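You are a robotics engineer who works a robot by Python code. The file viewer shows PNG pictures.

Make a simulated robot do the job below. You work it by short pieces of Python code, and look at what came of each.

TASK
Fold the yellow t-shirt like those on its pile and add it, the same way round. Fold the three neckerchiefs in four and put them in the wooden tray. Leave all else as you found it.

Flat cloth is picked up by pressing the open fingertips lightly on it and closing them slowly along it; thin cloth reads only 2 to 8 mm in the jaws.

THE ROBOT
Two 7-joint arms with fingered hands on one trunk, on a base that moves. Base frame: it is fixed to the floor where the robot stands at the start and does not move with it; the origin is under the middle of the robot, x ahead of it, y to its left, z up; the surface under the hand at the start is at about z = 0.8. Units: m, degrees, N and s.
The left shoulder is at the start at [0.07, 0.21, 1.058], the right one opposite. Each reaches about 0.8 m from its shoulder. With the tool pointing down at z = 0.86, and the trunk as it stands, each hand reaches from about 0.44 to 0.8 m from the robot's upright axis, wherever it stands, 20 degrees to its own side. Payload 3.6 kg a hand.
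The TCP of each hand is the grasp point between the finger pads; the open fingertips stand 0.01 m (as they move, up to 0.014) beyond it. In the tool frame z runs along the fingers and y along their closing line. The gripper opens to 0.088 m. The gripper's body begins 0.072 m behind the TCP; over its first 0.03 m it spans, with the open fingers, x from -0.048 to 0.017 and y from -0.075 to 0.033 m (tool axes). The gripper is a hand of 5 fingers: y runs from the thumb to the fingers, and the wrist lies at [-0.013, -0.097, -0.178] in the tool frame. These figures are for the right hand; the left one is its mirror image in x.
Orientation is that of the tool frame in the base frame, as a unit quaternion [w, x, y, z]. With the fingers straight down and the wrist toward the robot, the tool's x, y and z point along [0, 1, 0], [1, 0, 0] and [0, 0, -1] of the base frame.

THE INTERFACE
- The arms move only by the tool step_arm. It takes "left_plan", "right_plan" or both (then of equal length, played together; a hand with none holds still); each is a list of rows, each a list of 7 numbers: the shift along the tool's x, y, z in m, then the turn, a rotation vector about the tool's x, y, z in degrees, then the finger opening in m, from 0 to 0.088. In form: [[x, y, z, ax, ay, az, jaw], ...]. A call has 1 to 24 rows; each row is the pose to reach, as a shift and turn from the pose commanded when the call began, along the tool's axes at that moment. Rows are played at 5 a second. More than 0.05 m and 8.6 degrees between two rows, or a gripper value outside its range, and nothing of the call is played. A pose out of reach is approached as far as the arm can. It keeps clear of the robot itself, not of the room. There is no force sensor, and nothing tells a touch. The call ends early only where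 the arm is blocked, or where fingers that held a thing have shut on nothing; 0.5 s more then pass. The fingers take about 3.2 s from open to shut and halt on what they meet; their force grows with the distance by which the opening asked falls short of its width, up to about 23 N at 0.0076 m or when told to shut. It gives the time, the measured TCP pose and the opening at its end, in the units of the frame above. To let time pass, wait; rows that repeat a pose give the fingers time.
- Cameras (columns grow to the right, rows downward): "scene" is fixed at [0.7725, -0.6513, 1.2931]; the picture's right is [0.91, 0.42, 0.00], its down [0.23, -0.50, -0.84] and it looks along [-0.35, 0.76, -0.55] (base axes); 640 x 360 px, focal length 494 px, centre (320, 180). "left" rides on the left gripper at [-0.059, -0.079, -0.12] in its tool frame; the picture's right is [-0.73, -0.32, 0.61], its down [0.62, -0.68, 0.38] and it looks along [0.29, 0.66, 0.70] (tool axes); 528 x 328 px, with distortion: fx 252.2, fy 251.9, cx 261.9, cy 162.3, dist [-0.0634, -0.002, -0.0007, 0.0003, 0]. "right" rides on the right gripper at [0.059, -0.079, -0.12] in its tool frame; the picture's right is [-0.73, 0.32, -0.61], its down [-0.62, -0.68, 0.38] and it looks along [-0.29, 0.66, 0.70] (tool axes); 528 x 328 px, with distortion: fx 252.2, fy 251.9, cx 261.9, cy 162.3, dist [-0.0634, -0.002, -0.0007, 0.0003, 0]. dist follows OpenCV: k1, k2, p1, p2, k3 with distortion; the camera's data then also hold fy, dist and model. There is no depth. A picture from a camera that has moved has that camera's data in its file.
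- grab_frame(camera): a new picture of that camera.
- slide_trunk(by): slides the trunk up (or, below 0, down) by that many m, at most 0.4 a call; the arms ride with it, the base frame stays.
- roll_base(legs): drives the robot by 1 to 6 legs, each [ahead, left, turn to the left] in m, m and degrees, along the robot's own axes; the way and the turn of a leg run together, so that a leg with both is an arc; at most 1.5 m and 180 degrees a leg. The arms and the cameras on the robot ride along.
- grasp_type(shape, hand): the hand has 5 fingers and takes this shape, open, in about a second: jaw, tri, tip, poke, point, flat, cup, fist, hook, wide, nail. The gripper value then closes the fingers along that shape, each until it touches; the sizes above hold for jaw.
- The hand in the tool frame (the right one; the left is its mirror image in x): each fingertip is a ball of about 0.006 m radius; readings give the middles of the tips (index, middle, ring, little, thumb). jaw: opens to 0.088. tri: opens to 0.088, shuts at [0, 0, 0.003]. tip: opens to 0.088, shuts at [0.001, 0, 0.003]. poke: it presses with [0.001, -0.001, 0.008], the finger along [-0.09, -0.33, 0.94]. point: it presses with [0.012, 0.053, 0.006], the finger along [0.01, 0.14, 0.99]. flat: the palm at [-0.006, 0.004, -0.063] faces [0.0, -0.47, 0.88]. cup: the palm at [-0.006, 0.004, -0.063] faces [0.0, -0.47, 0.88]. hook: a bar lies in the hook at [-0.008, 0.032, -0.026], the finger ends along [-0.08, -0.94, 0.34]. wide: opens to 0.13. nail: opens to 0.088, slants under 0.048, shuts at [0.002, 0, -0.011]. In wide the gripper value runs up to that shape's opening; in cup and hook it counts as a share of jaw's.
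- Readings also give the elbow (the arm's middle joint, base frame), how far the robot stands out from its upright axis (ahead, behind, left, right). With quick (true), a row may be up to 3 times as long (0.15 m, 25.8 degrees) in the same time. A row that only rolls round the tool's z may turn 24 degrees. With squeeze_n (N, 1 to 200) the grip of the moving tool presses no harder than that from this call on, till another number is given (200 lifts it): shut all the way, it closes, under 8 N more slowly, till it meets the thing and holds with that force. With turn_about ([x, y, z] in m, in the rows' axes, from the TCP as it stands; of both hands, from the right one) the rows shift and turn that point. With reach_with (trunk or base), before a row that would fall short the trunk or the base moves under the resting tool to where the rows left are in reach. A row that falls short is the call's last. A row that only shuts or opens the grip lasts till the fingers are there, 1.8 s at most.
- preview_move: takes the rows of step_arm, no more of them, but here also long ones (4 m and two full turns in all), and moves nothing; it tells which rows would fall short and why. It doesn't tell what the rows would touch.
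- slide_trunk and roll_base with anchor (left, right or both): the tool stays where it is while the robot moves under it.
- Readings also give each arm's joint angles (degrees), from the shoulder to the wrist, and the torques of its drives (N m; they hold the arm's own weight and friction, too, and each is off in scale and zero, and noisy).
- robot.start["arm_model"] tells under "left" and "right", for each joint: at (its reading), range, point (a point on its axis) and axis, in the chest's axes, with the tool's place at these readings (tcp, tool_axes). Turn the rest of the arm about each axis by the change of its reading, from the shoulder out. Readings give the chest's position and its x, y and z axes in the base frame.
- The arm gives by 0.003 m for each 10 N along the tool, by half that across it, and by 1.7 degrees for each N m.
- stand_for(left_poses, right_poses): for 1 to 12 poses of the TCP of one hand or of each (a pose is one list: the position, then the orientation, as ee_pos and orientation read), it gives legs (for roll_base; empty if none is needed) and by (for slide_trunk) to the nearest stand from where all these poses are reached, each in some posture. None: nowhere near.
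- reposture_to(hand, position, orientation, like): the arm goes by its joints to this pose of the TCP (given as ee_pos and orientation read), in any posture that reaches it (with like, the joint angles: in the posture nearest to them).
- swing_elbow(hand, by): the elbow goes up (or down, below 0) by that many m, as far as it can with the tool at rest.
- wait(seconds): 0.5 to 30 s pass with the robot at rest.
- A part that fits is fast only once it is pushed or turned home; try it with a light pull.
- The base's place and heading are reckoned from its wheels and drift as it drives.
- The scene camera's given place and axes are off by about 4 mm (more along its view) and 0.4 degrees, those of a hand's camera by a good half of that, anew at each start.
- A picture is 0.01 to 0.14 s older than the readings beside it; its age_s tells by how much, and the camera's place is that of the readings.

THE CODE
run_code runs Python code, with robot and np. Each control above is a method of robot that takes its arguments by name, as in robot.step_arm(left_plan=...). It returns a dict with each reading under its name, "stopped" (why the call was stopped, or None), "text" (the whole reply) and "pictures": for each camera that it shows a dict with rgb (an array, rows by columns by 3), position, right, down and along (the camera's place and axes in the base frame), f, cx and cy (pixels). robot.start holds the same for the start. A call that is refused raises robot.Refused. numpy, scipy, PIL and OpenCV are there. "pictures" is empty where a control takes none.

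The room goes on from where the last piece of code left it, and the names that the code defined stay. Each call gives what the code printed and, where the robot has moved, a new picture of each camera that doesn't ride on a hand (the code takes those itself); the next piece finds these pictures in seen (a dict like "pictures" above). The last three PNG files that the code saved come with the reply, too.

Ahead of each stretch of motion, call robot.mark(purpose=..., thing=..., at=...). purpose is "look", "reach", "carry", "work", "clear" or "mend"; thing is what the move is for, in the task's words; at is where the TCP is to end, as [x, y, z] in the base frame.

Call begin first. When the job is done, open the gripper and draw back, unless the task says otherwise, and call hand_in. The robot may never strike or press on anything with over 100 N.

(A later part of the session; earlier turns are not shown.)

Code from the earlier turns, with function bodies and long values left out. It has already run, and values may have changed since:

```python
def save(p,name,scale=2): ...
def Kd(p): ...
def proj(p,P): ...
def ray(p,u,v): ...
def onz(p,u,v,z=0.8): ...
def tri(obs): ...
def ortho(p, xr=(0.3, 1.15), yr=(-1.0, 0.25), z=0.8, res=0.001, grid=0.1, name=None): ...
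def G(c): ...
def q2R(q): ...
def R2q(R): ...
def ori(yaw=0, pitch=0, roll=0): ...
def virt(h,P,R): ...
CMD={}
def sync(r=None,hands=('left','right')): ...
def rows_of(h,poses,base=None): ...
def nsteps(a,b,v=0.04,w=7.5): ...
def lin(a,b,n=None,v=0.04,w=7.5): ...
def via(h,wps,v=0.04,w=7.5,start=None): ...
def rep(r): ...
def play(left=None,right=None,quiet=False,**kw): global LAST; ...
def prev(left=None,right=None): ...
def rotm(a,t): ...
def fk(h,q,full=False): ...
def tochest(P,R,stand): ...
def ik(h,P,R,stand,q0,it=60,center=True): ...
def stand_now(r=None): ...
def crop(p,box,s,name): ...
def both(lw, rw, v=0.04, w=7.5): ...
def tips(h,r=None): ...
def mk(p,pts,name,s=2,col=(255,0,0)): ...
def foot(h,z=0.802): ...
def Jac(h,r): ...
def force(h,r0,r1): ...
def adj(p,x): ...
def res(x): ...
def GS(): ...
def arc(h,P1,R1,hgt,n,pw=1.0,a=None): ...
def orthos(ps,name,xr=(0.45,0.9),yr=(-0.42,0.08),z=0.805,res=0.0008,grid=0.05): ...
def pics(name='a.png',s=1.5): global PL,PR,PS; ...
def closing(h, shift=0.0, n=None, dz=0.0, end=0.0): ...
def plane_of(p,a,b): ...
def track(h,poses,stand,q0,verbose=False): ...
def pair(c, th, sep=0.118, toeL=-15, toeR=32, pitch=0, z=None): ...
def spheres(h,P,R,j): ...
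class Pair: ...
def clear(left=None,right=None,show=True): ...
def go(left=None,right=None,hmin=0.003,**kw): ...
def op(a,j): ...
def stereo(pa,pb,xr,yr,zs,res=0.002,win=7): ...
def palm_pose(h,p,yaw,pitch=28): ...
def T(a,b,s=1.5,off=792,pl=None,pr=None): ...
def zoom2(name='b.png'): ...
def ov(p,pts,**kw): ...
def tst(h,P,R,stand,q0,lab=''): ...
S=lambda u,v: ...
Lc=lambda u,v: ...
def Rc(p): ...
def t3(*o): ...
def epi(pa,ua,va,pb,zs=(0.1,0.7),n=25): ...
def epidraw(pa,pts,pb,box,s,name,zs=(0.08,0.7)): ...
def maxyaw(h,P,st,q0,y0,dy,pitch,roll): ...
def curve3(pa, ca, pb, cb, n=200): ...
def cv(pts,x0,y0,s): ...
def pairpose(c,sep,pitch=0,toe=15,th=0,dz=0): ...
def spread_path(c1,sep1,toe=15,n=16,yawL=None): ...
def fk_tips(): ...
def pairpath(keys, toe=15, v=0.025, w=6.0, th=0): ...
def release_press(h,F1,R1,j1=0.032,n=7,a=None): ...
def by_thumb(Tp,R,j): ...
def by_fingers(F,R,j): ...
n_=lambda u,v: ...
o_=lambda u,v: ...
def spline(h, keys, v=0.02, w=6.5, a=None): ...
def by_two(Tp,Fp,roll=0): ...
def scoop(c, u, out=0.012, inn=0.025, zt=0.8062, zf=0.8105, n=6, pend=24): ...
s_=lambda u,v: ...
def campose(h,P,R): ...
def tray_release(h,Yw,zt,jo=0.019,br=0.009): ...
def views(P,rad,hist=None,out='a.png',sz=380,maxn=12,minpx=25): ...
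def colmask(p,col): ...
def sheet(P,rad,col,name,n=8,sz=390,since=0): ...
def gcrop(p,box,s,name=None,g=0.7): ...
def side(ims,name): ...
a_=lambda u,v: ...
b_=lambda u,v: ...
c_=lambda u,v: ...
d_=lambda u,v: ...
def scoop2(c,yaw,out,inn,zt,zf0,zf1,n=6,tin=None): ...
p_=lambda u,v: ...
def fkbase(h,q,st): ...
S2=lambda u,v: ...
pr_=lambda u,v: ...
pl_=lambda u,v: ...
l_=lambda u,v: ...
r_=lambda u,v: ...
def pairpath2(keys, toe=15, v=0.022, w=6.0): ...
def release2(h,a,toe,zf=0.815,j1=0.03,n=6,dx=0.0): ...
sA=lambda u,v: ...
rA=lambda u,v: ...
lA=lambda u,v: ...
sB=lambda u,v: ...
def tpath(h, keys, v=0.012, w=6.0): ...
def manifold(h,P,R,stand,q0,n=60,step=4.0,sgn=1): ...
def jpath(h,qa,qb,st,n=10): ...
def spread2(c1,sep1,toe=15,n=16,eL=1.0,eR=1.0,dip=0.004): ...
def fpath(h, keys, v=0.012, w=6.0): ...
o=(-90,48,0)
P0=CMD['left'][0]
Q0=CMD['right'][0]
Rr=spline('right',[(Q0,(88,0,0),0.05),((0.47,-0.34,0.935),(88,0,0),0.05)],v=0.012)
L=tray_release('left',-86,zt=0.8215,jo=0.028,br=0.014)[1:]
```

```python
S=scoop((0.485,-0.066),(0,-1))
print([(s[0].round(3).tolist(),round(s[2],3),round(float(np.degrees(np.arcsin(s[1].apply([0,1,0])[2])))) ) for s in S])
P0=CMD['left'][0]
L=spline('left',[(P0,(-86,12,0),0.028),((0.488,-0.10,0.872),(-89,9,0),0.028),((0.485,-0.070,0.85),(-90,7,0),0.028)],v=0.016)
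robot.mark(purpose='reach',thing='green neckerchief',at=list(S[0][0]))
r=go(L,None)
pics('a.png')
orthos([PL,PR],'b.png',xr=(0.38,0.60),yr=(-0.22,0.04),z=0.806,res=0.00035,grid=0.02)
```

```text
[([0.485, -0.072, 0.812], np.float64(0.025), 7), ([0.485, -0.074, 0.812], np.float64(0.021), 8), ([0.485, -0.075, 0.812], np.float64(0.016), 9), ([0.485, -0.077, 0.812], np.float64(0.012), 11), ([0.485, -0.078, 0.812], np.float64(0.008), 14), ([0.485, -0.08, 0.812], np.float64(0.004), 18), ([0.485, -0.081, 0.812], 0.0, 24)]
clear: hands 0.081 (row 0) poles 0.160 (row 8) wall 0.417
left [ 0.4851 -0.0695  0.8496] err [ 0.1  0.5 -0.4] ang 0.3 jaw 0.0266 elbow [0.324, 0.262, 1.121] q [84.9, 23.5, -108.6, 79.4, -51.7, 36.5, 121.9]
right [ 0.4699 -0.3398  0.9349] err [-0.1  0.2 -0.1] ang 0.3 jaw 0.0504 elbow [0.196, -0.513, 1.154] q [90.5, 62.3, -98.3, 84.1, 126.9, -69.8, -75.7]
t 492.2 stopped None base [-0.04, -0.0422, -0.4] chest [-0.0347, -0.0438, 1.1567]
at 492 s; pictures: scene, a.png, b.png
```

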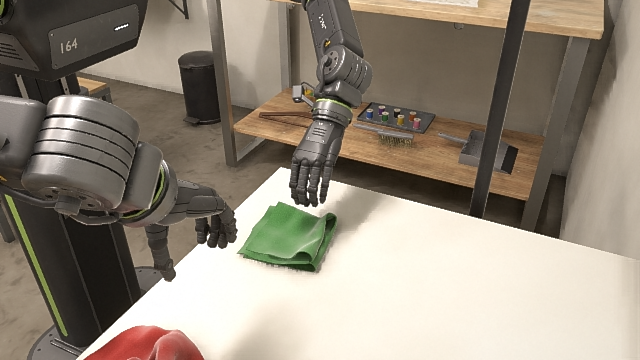

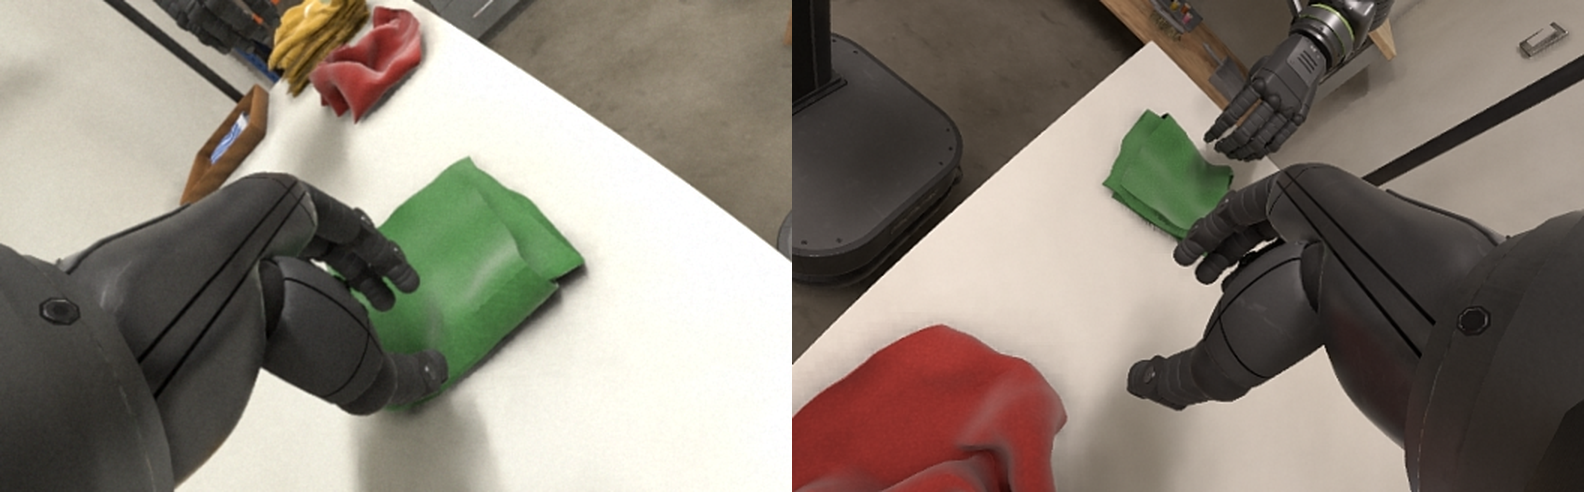

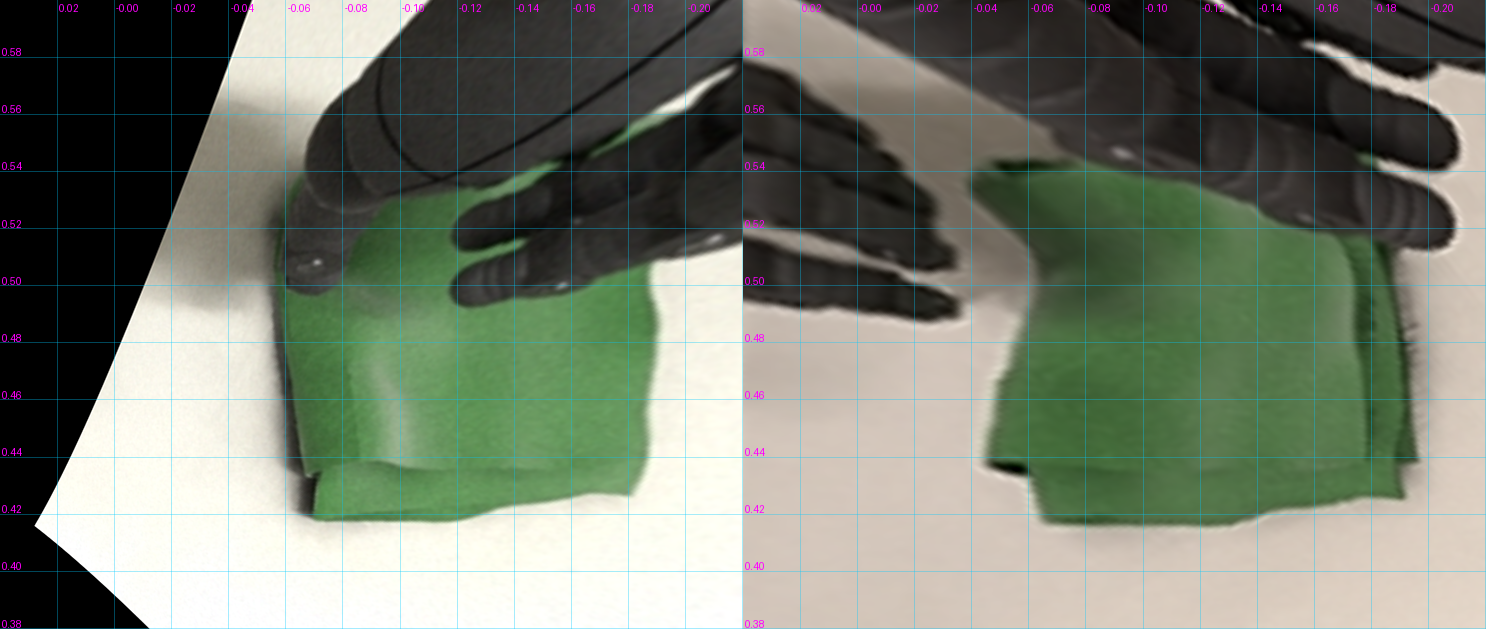

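```python
S=scoop((0.485,-0.060),(0,-1),out=0.014,inn=0.028,zf=0.8125,n=7)
L=lin(CMD['left'],(S[0][0]+[0,0,0.012],S[0][1],S[0][2]),n=3)+[(S[0][0]+[0,0,0.004],S[0][1],S[0][2])]+S+[S[-1]]*2
r=go(L,None)
pics('a.png'); print(tips('left').round(4))
side([gcrop(PL,(190,100,430,320),3.6),gcrop(PS,(220,160,360,290),6)],'b.png')
```

```text
clear: hands 0.175 (row 0) poles 0.160 (row 7) wall 0.417
left [ 0.4847 -0.0773  0.8125] err [-0.3  0.6  0.7] ang 0.2 jaw 0.0 elbow [0.296, 0.275, 1.037] q [65.5, 26.3, -91.7, 72.2, -41.4, 38.2, 96.7]
right [ 0.4697 -0.3397  0.9351] err [-0.3  0.3  0.1] ang 0.2 jaw 0.0504 elbow [0.196, -0.513, 1.154] q [90.5, 62.2, -98.3, 84.0, 126.9, -69.8, -75.7]
t 495.6 stopped None base [-0.04, -0.0422, -0.4] chest [-0.0352, -0.0437, 1.1567]
[[ 0.4787 -0.0837  0.8107]
 [ 0.4942 -0.0817  0.8093]
 [ 0.5086 -0.0764  0.8119]
 [ 0.5193 -0.0733  0.8212]
 [ 0.4859 -0.0783  0.8105]]
at 496 s; pictures: scene, a.png, b.png
```

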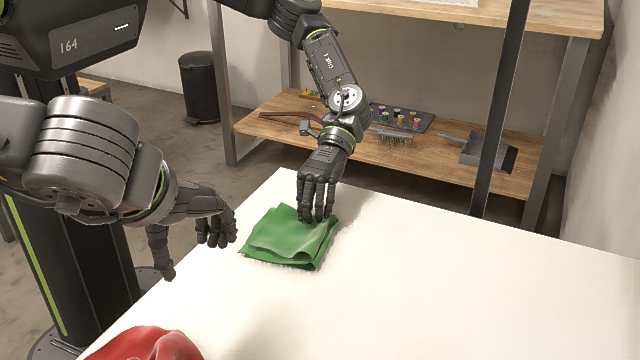

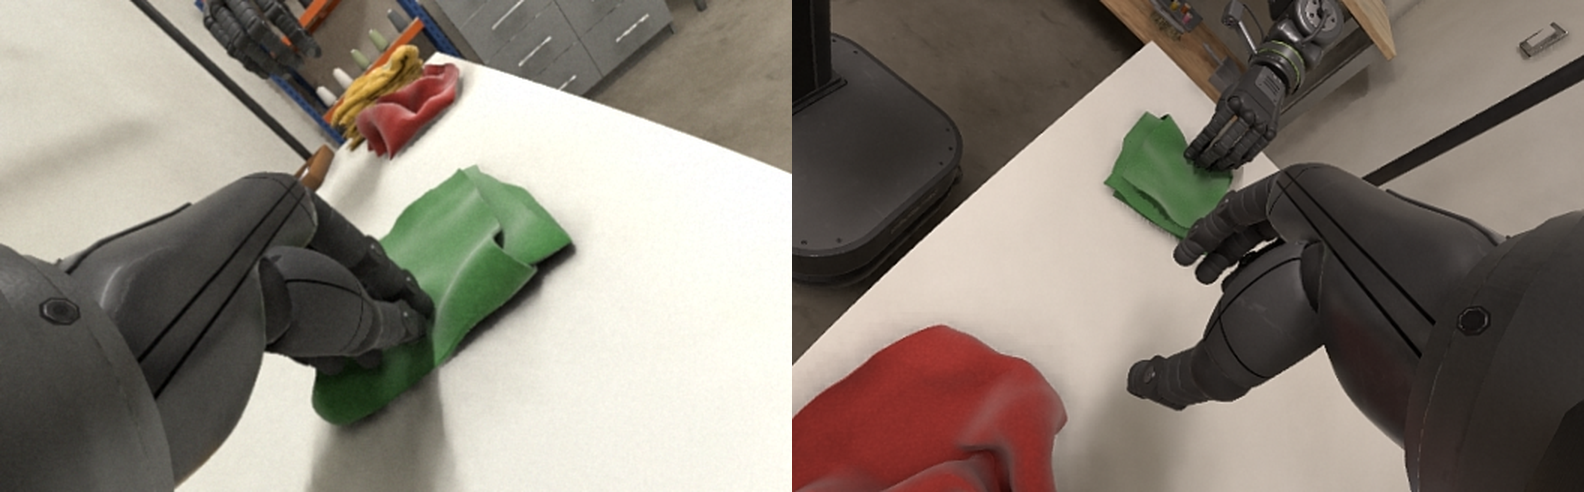

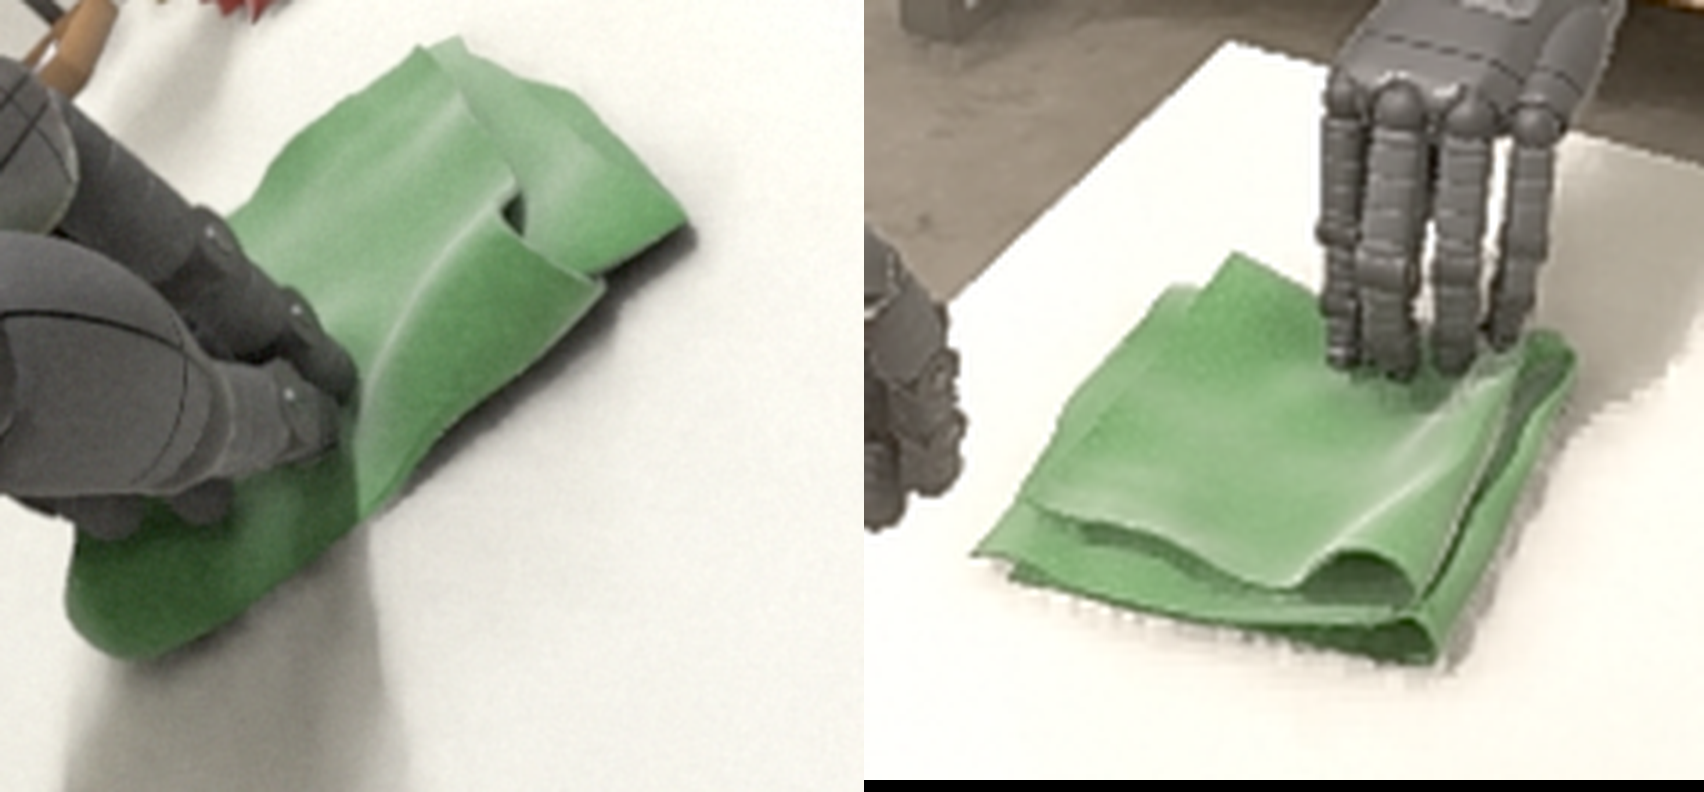

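```python
robot.mark(purpose='mend',thing='green neckerchief',at=[0.478,-0.072,0.812])
L=tpath('left',[((0.484,-0.072,0.822),(-90,22,0),0.004),((0.480,-0.052,0.823),(-90,14,0),0.026),((0.478,-0.045,0.812),(-90,12,0),0.036),((0.478,-0.046,0.805),(-90,12,0),0.036)],v=0.007)
r=go(L,None)
pics('a.png'); print(tips('left').round(4))
side([gcrop(PL,(190,100,430,320),3.6),gcrop(PS,(220,160,360,290),6)],'b.png')
orthos([PL,PR],'c.png',xr=(0.38,0.60),yr=(-0.22,0.04),z=0.803,res=0.00035,grid=0.02)
```

```text
clear: hands 0.180 (row 8) poles 0.162 (row 0) wall 0.417
left [ 0.478  -0.0679  0.815 ] err [0.  1.4 2. ] ang 0.4 jaw 0.0318 elbow [0.315, 0.2699, 1.085] q [77.1, 25.2, -105.0, 77.8, -49.8, 34.0, 113.5]
right [ 0.4696 -0.3395  0.9351] err [-0.4  0.5  0.1] ang 0.2 jaw 0.0504 elbow [0.196, -0.513, 1.154] q [90.5, 62.2, -98.3, 84.0, 126.9, -69.8, -75.7]
t 499.1 stopped None base [-0.04, -0.0422, -0.4] chest [-0.0355, -0.0435, 1.1568]
[[ 0.4723 -0.0927  0.816 ]
 [ 0.4864 -0.0914  0.8158]
 [ 0.5014 -0.0913  0.8192]
 [ 0.514  -0.0915  0.8298]
 [ 0.4791 -0.045   0.8073]]
at 499 s; pictures: scene, a.png, b.png, c.png
```

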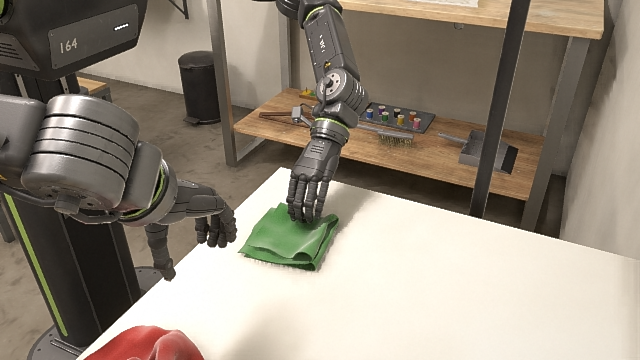

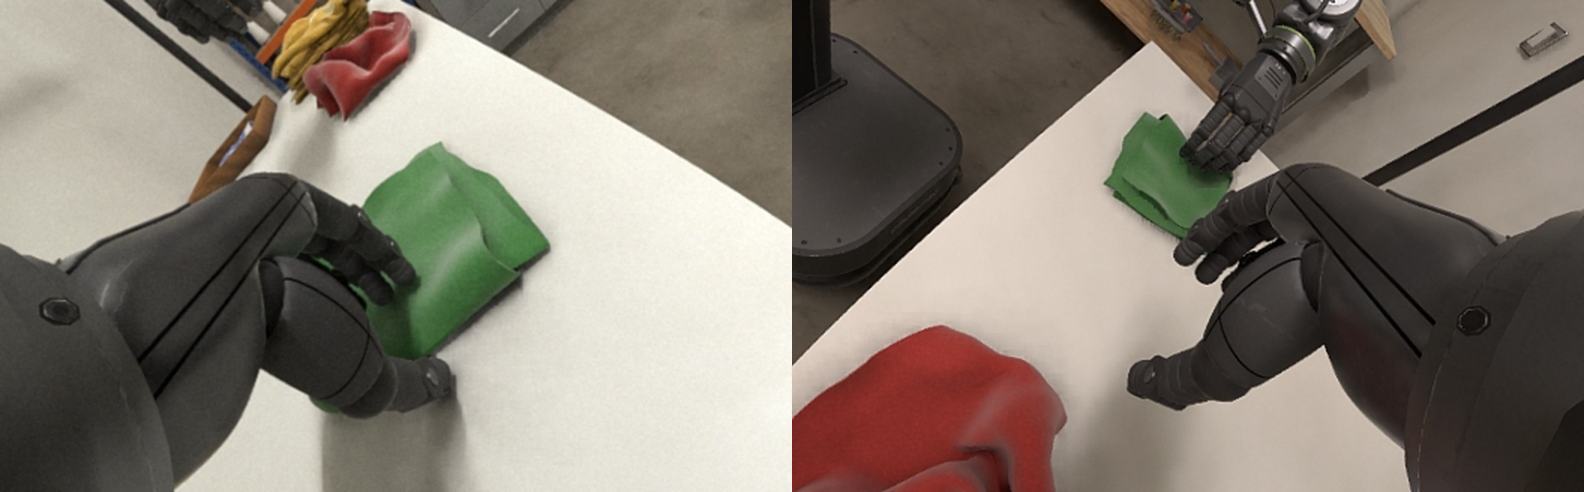

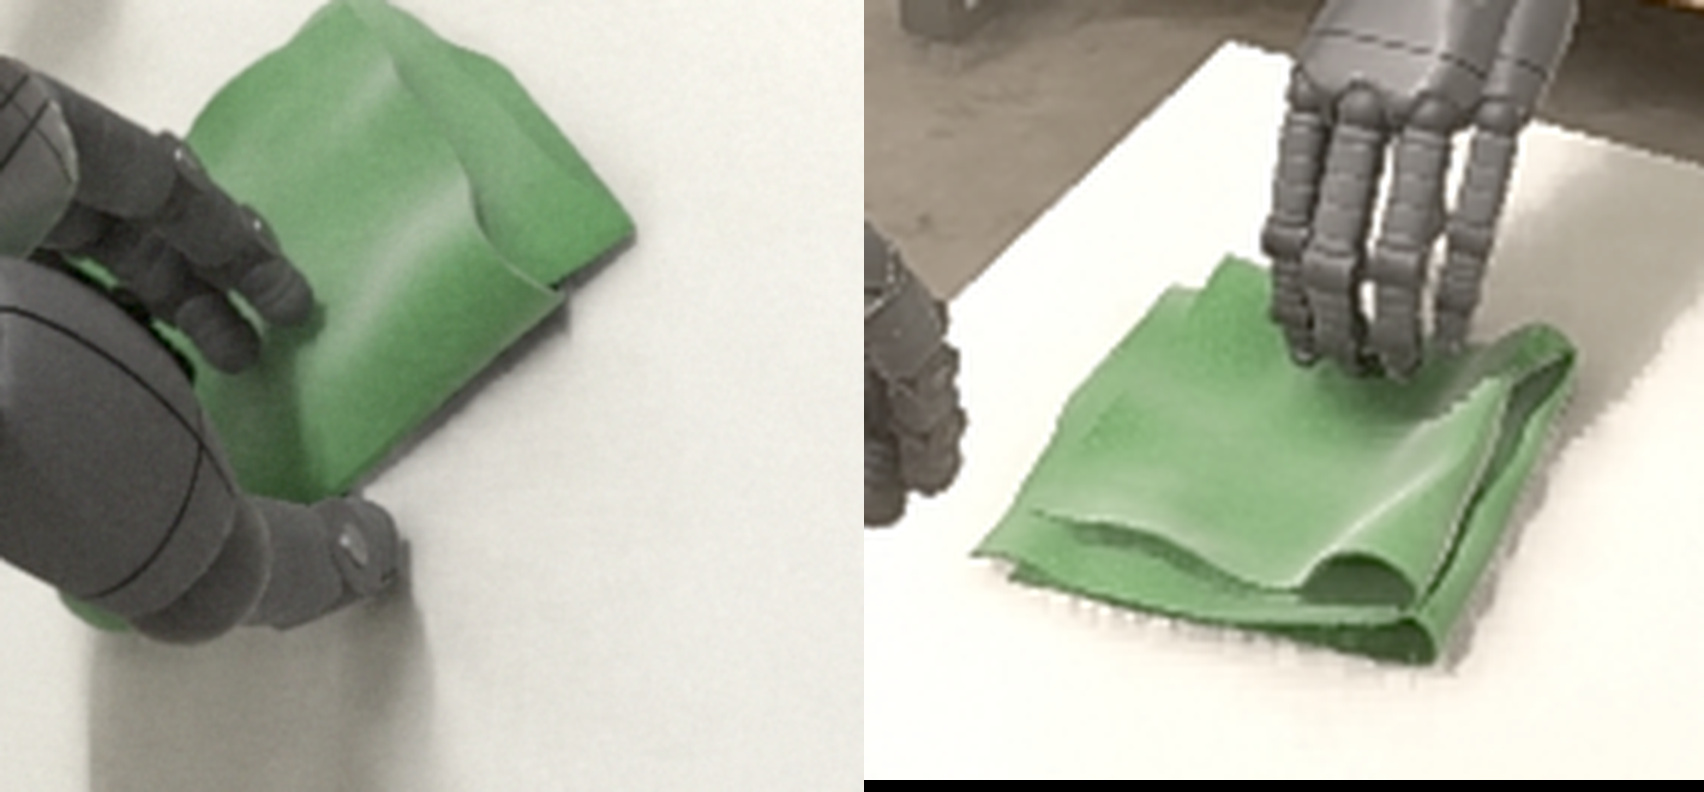

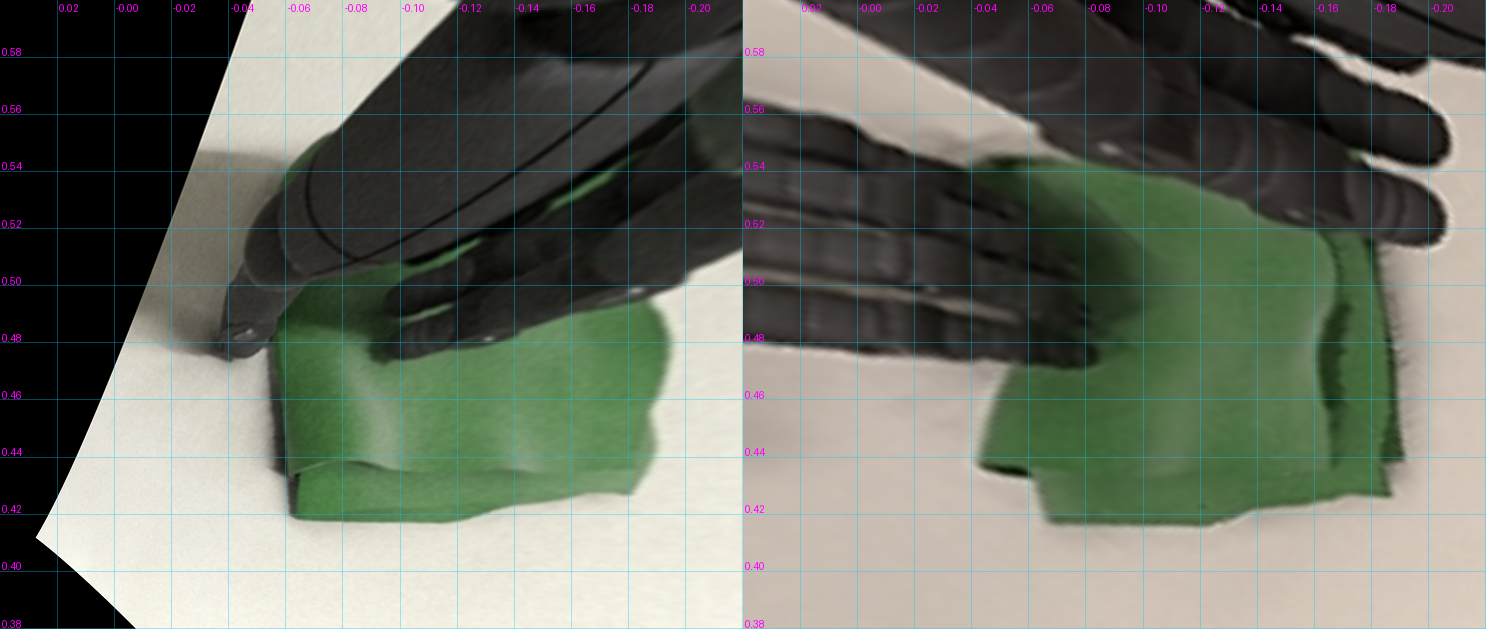

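```python
robot.mark(purpose='mend',thing='green neckerchief',at=[0.48,0.065,0.818])
L=fpath('left',[((0.479,-0.091,0.8135),(-90,3,0),0.036),((0.479,-0.080,0.8125),(-90,0,0),0.036),((0.479,0.0,0.8125),(-90,0,0),0.036),((0.479,0.046,0.8125),(-90,0,0),0.036)],v=0.010)
r=go(L,None)
pics('a.png'); print(tips('left').round(4))
gcrop(PS,(240,130,400,260),6,'b.png')
orthos([PL,PR],'c.png',xr=(0.38,0.60),yr=(-0.12,0.14),z=0.805,res=0.00035,grid=0.02)
```

```text
clear: hands 0.180 (row 1) poles 0.166 (row 6) wall 0.423
left [0.4789 0.0707 0.816 ] err [-0.1  0.7  0. ] ang 0.3 jaw 0.0343 elbow [0.288, 0.338, 1.124] q [85.2, 39.0, -112.8, 84.0, -53.1, 42.0, 112.5]
right [ 0.47   -0.3393  0.935 ] err [0.  0.7 0. ] ang 0.3 jaw 0.0504 elbow [0.196, -0.513, 1.154] q [90.5, 62.3, -98.3, 84.0, 126.9, -69.8, -75.7]
t 503.5 stopped None base [-0.04, -0.0422, -0.4] chest [-0.0348, -0.0433, 1.1567]
[[0.4732 0.0462 0.812 ]
 [0.4873 0.0475 0.8119]
 [0.5023 0.0469 0.8153]
 [0.5149 0.0446 0.8255]
 [0.4792 0.0957 0.8133]]
at 504 s; pictures: scene, a.png, b.png, c.png
```

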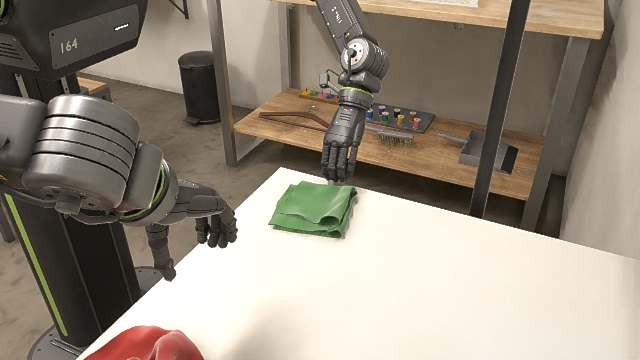

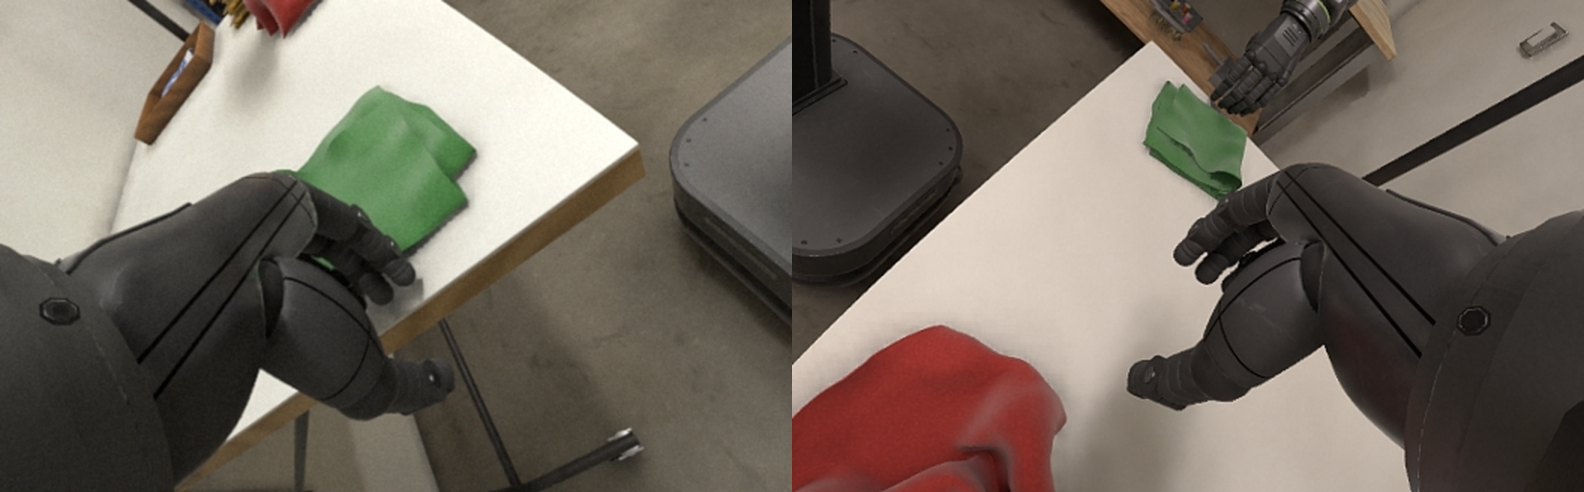

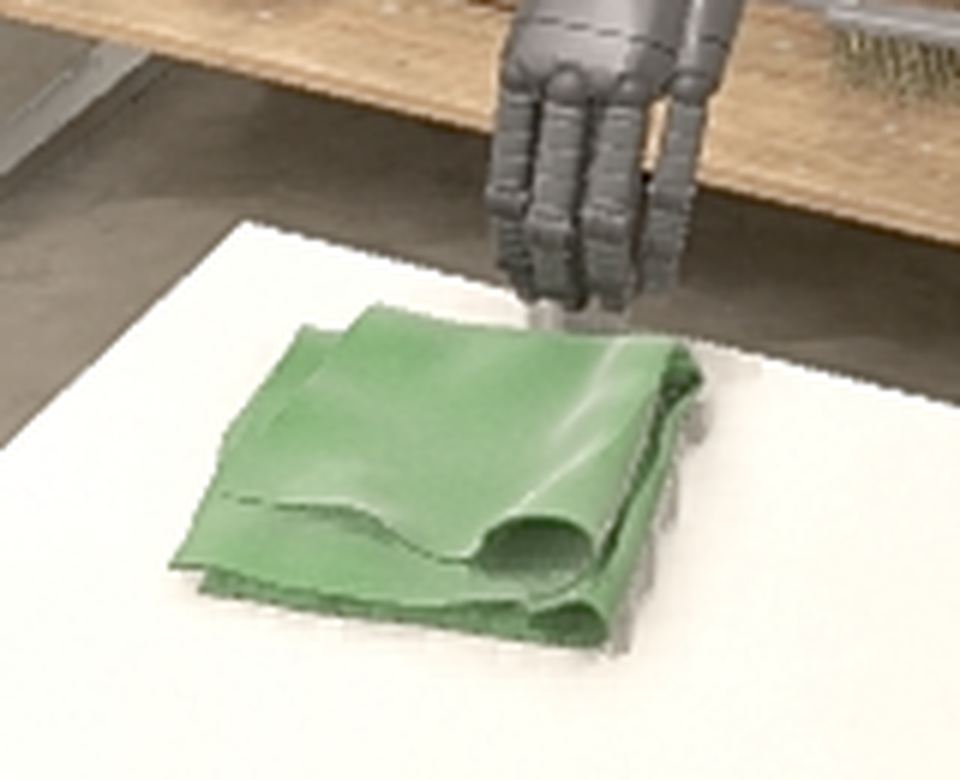

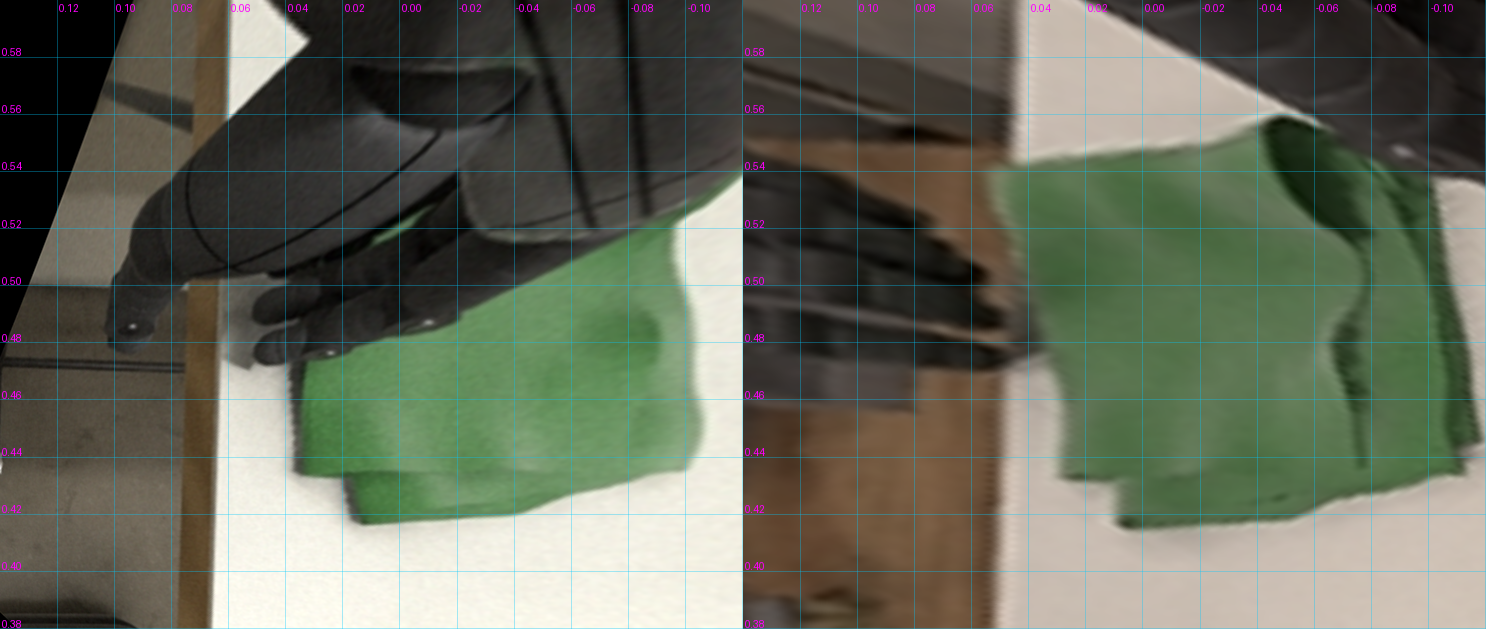

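```python
def ipath(h,keys,v=0.012,w=6.0):
    # keys: (index ball centre,(yaw,pitch,roll),jaw)
    sx=-0.005 if h=='left' else 0.005; off=lambda j:np.array([sx,j/2+0.006,0.003])
    P,R,j=CMD[h]; y=R.apply([0,1,0]); yaw=np.degrees(np.arctan2(y[1],y[0])); p=np.degrees(np.arcsin(y[2])); d=(ori(yaw,p).inv()*R).as_rotvec(degrees=True)[1]
    return [(x[0]-x[1].apply(off(x[2])),x[1],x[2]) for x in spline(h,[(P+R.apply(off(j)),(yaw,p,d),j)]+list(keys),v=v,w=w)]
L=ipath('left',[((0.460,0.042,0.835),(-90,0,8),0.04),((0.428,0.008,0.832),(-90,0,25),0.05),((0.4245,0.003,0.8075),(-90,0,28),0.05)],v=0.012)
Rr=ipath('right',[((0.452,-0.14,0.885),(88,0,0),0.05),((0.448,-0.075,0.845),(88,0,0),0.05),((0.448,-0.069,0.8125),(88,0,0),0.05)],v=0.02)
print(len(L),len(Rr)); clear(L,Rr); prev(L,Rr)
```

```text
11 17
clear: hands 0.016 (row 16) poles 0.191 (row 0) wall 0.435
every row is in reach
left fingertips at the last pose, as now bent (base frame): [[0.425, 0.01, 0.807], [0.437, 0.011, 0.813], [0.448, 0.01, 0.823], [0.455, 0.008, 0.838], [0.429, 0.059, 0.81]]
right fingertips at the last pose, as now bent (base frame): [[0.448, -0.069, 0.811], [0.462, -0.069, 0.811], [0.476, -0.07, 0.815], [0.488, -0.068, 0.825], [0.451, -0.131, 0.812]]
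at 504 s; pictures: scene
```

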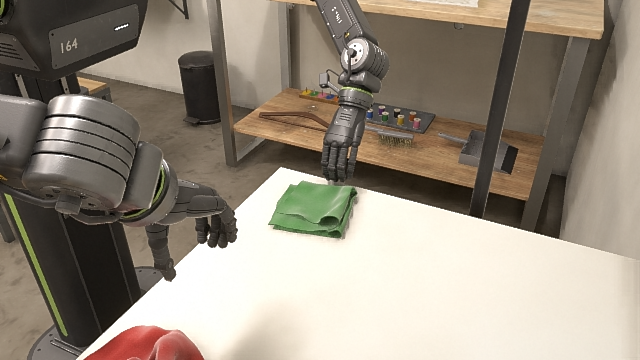

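```python
robot.mark(purpose='mend',thing='green neckerchief',at=list(Rr[-1][0]))
r=go(L,Rr)
pics('a.png'); print(tips('left').round(4),tips('right').round(4))
side([gcrop(PL,(200,60,440,300),3.3),gcrop(PR,(170,60,380,260),4)],'b.png')
```

```text
clear: hands 0.016 (row 16) poles 0.191 (row 0) wall 0.435
left [0.4274 0.0348 0.8135] err [-0.1  0.8  1. ] ang 0.2 jaw 0.05 elbow [0.249, 0.379, 1.097] q [77.0, 48.9, -109.7, 115.7, -136.9, 25.7, 171.9]
right [ 0.4516 -0.1     0.8153] err [-0.3  0.2 -0.2] ang 0.2 jaw 0.0504 elbow [0.291, -0.409, 1.108] q [81.3, 35.1, -107.3, 90.9, 110.5, -38.6, -47.8]
t 508.1 stopped None base [-0.04, -0.0422, -0.4] chest [-0.0353, -0.0423, 1.1564]
[[0.4251 0.0042 0.808 ]
 [0.438  0.0038 0.8144]
 [0.4476 0.0039 0.8254]
 [0.455  0.0017 0.839 ]
 [0.4293 0.0664 0.8105]] [[ 0.4481 -0.0696  0.811 ]
 [ 0.4619 -0.069   0.8107]
 [ 0.476  -0.0703  0.815 ]
 [ 0.4878 -0.0674  0.8252]
 [ 0.45   -0.1305  0.8127]]
at 508 s; pictures: scene, a.png, b.png
```

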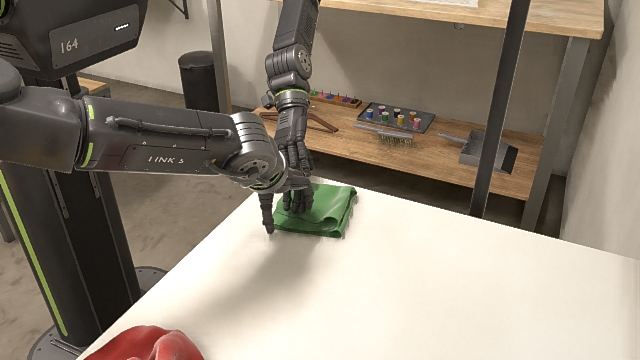

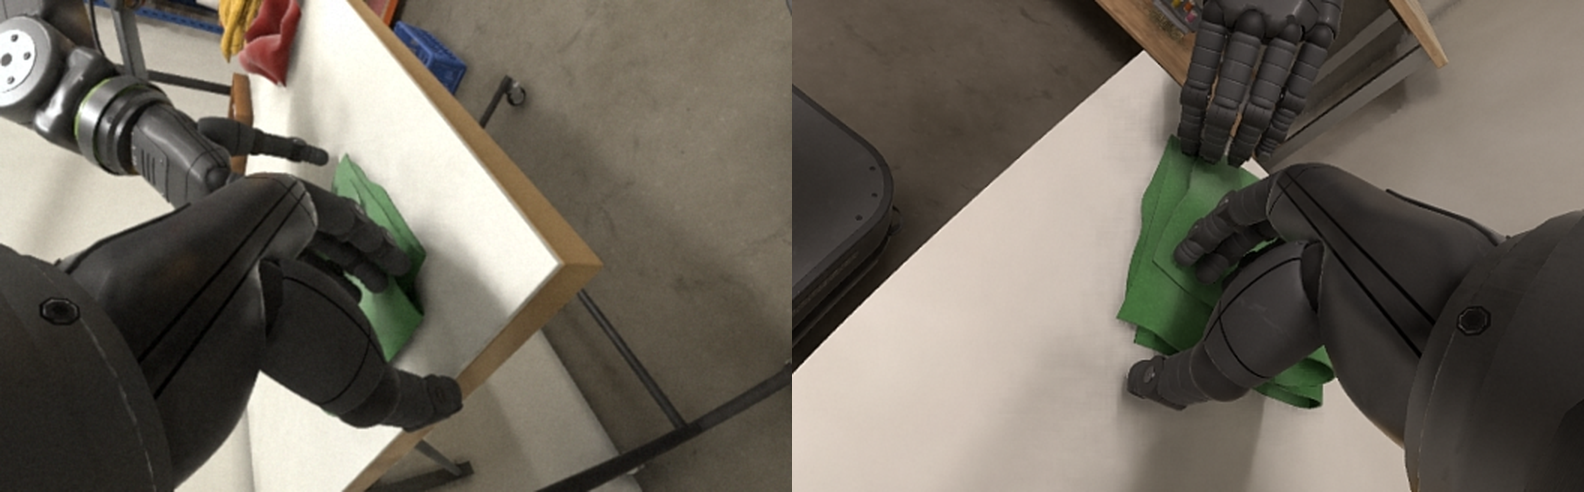

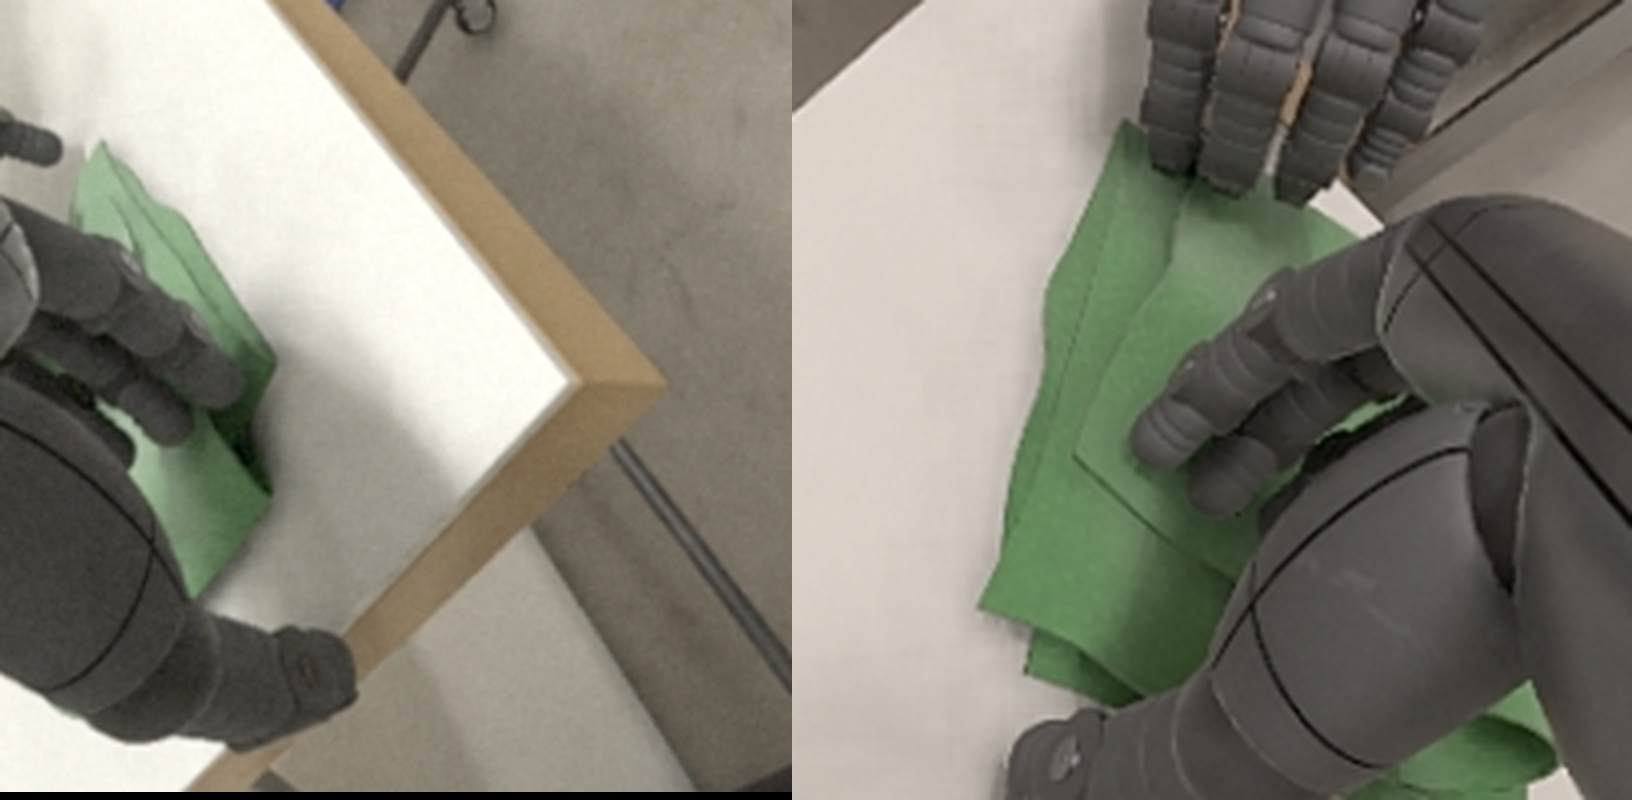

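```python
Rr=ipath('right',[((0.448,-0.071,0.8112),(88,0,0),0.05),((0.448,-0.085,0.811),(88,0,0),0.05),((0.449,-0.098,0.811),(88,0,0),0.05)],v=0.004)
r=go(None,Rr)
pics('a.png'); print(tips('right').round(4))
side([gcrop(PS,(250,150,380,260),6),gcrop(PR,(170,60,380,280),3.6)],'b.png')
```

```text
clear: hands 0.018 (row 0) poles 0.272 (row 0) wall 0.454
left [0.4273 0.0345 0.8133] err [-0.2  0.5  0.8] ang 0.2 jaw 0.0504 elbow [0.249, 0.378, 1.097] q [76.9, 48.8, -109.7, 115.6, -136.8, 25.7, 171.9]
right [ 0.4526 -0.1292  0.8141] err [-0.3 -0.   0.1] ang 0.1 jaw 0.0504 elbow [0.278, -0.428, 1.104] q [80.0, 39.3, -105.5, 91.2, 111.9, -40.7, -52.5]
t 510.8 stopped None base [-0.04, -0.0422, -0.5] chest [-0.0354, -0.0425, 1.1564]
[[ 0.4481 -0.0976  0.811 ]
 [ 0.4622 -0.0993  0.811 ]
 [ 0.4769 -0.0994  0.8138]
 [ 0.4887 -0.0966  0.824 ]
 [ 0.4511 -0.1597  0.8115]]
at 511 s; pictures: scene, a.png, b.png
```

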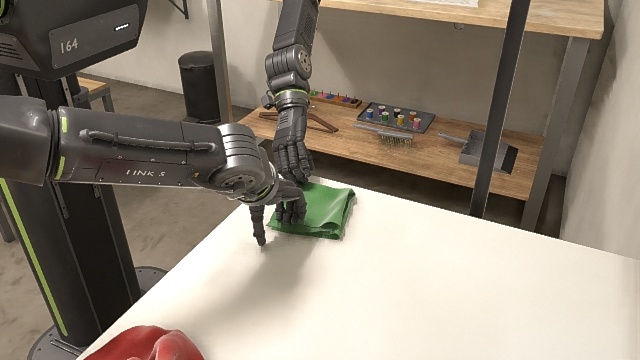

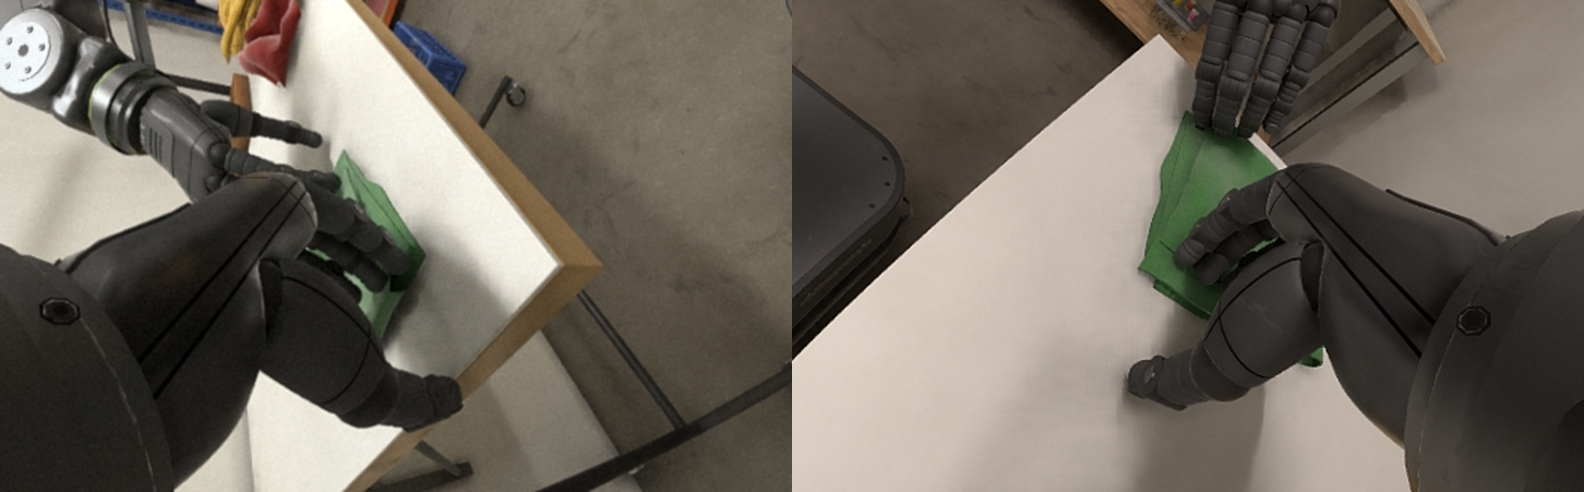

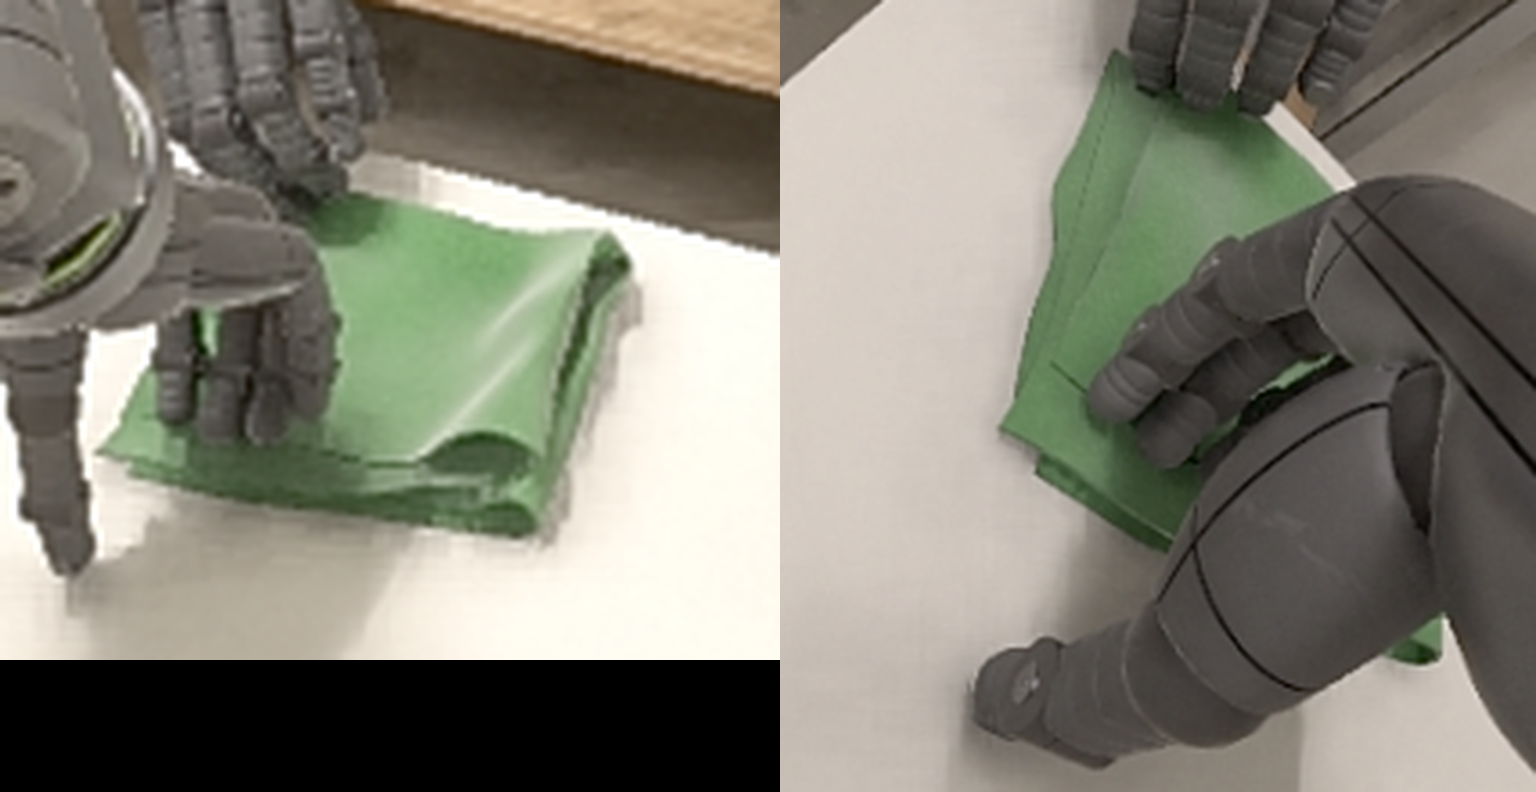

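```python
L=tpath('left',[((0.431,0.068,0.832),(-90,2,24),0.05),((0.465,0.10,0.83),(-90,28,8),0.045),((0.482,0.112,0.80),(-90,48,0),0.042)],v=0.014,w=5)
Rr=ipath('right',[((0.451,-0.099,0.822),(88,0,0),0.05),((0.463,-0.108,0.832),(92,-3,0),0.05)],v=0.006)
clear(L,Rr); prev(L,Rr)
r=go(L,Rr)
pics('a.png')
orthos([PR],'b.png',xr=(0.39,0.58),yr=(-0.15,0.08),z=0.807,res=0.00025,grid=0.02)
```

```text
clear: hands 0.043 (row 0) poles 0.190 (row 14) wall 0.420
every row is in reach
left fingertips at the last pose, as now bent (base frame): [[0.477, 0.073, 0.844], [0.491, 0.072, 0.843], [0.505, 0.075, 0.846], [0.518, 0.081, 0.854], [0.482, 0.115, 0.797]]
right fingertips at the last pose, as now bent (base frame): [[0.463, -0.108, 0.832], [0.477, -0.108, 0.832], [0.491, -0.106, 0.835], [0.503, -0.104, 0.845], [0.47, -0.169, 0.835]]
clear: hands 0.043 (row 0) poles 0.190 (row 14) wall 0.420
left [0.4823 0.0972 0.8225] err [0.3 1.4 0.1] ang 0.2 jaw 0.0427 elbow [0.234, 0.341, 1.001] q [50.0, 39.9, -72.6, 56.1, -18.4, 73.1, 65.9]
right [ 0.4689 -0.1383  0.8368] err [-0.2  0.3  0.2] ang 0.2 jaw 0.0508 elbow [0.285, -0.421, 1.116] q [82.4, 37.8, -103.6, 87.5, 114.0, -48.4, -56.5]
t 514.6 stopped None base [-0.04, -0.0422, -0.4] chest [-0.0349, -0.0422, 1.1568]
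at 515 s; pictures: scene, a.png, b.png
```

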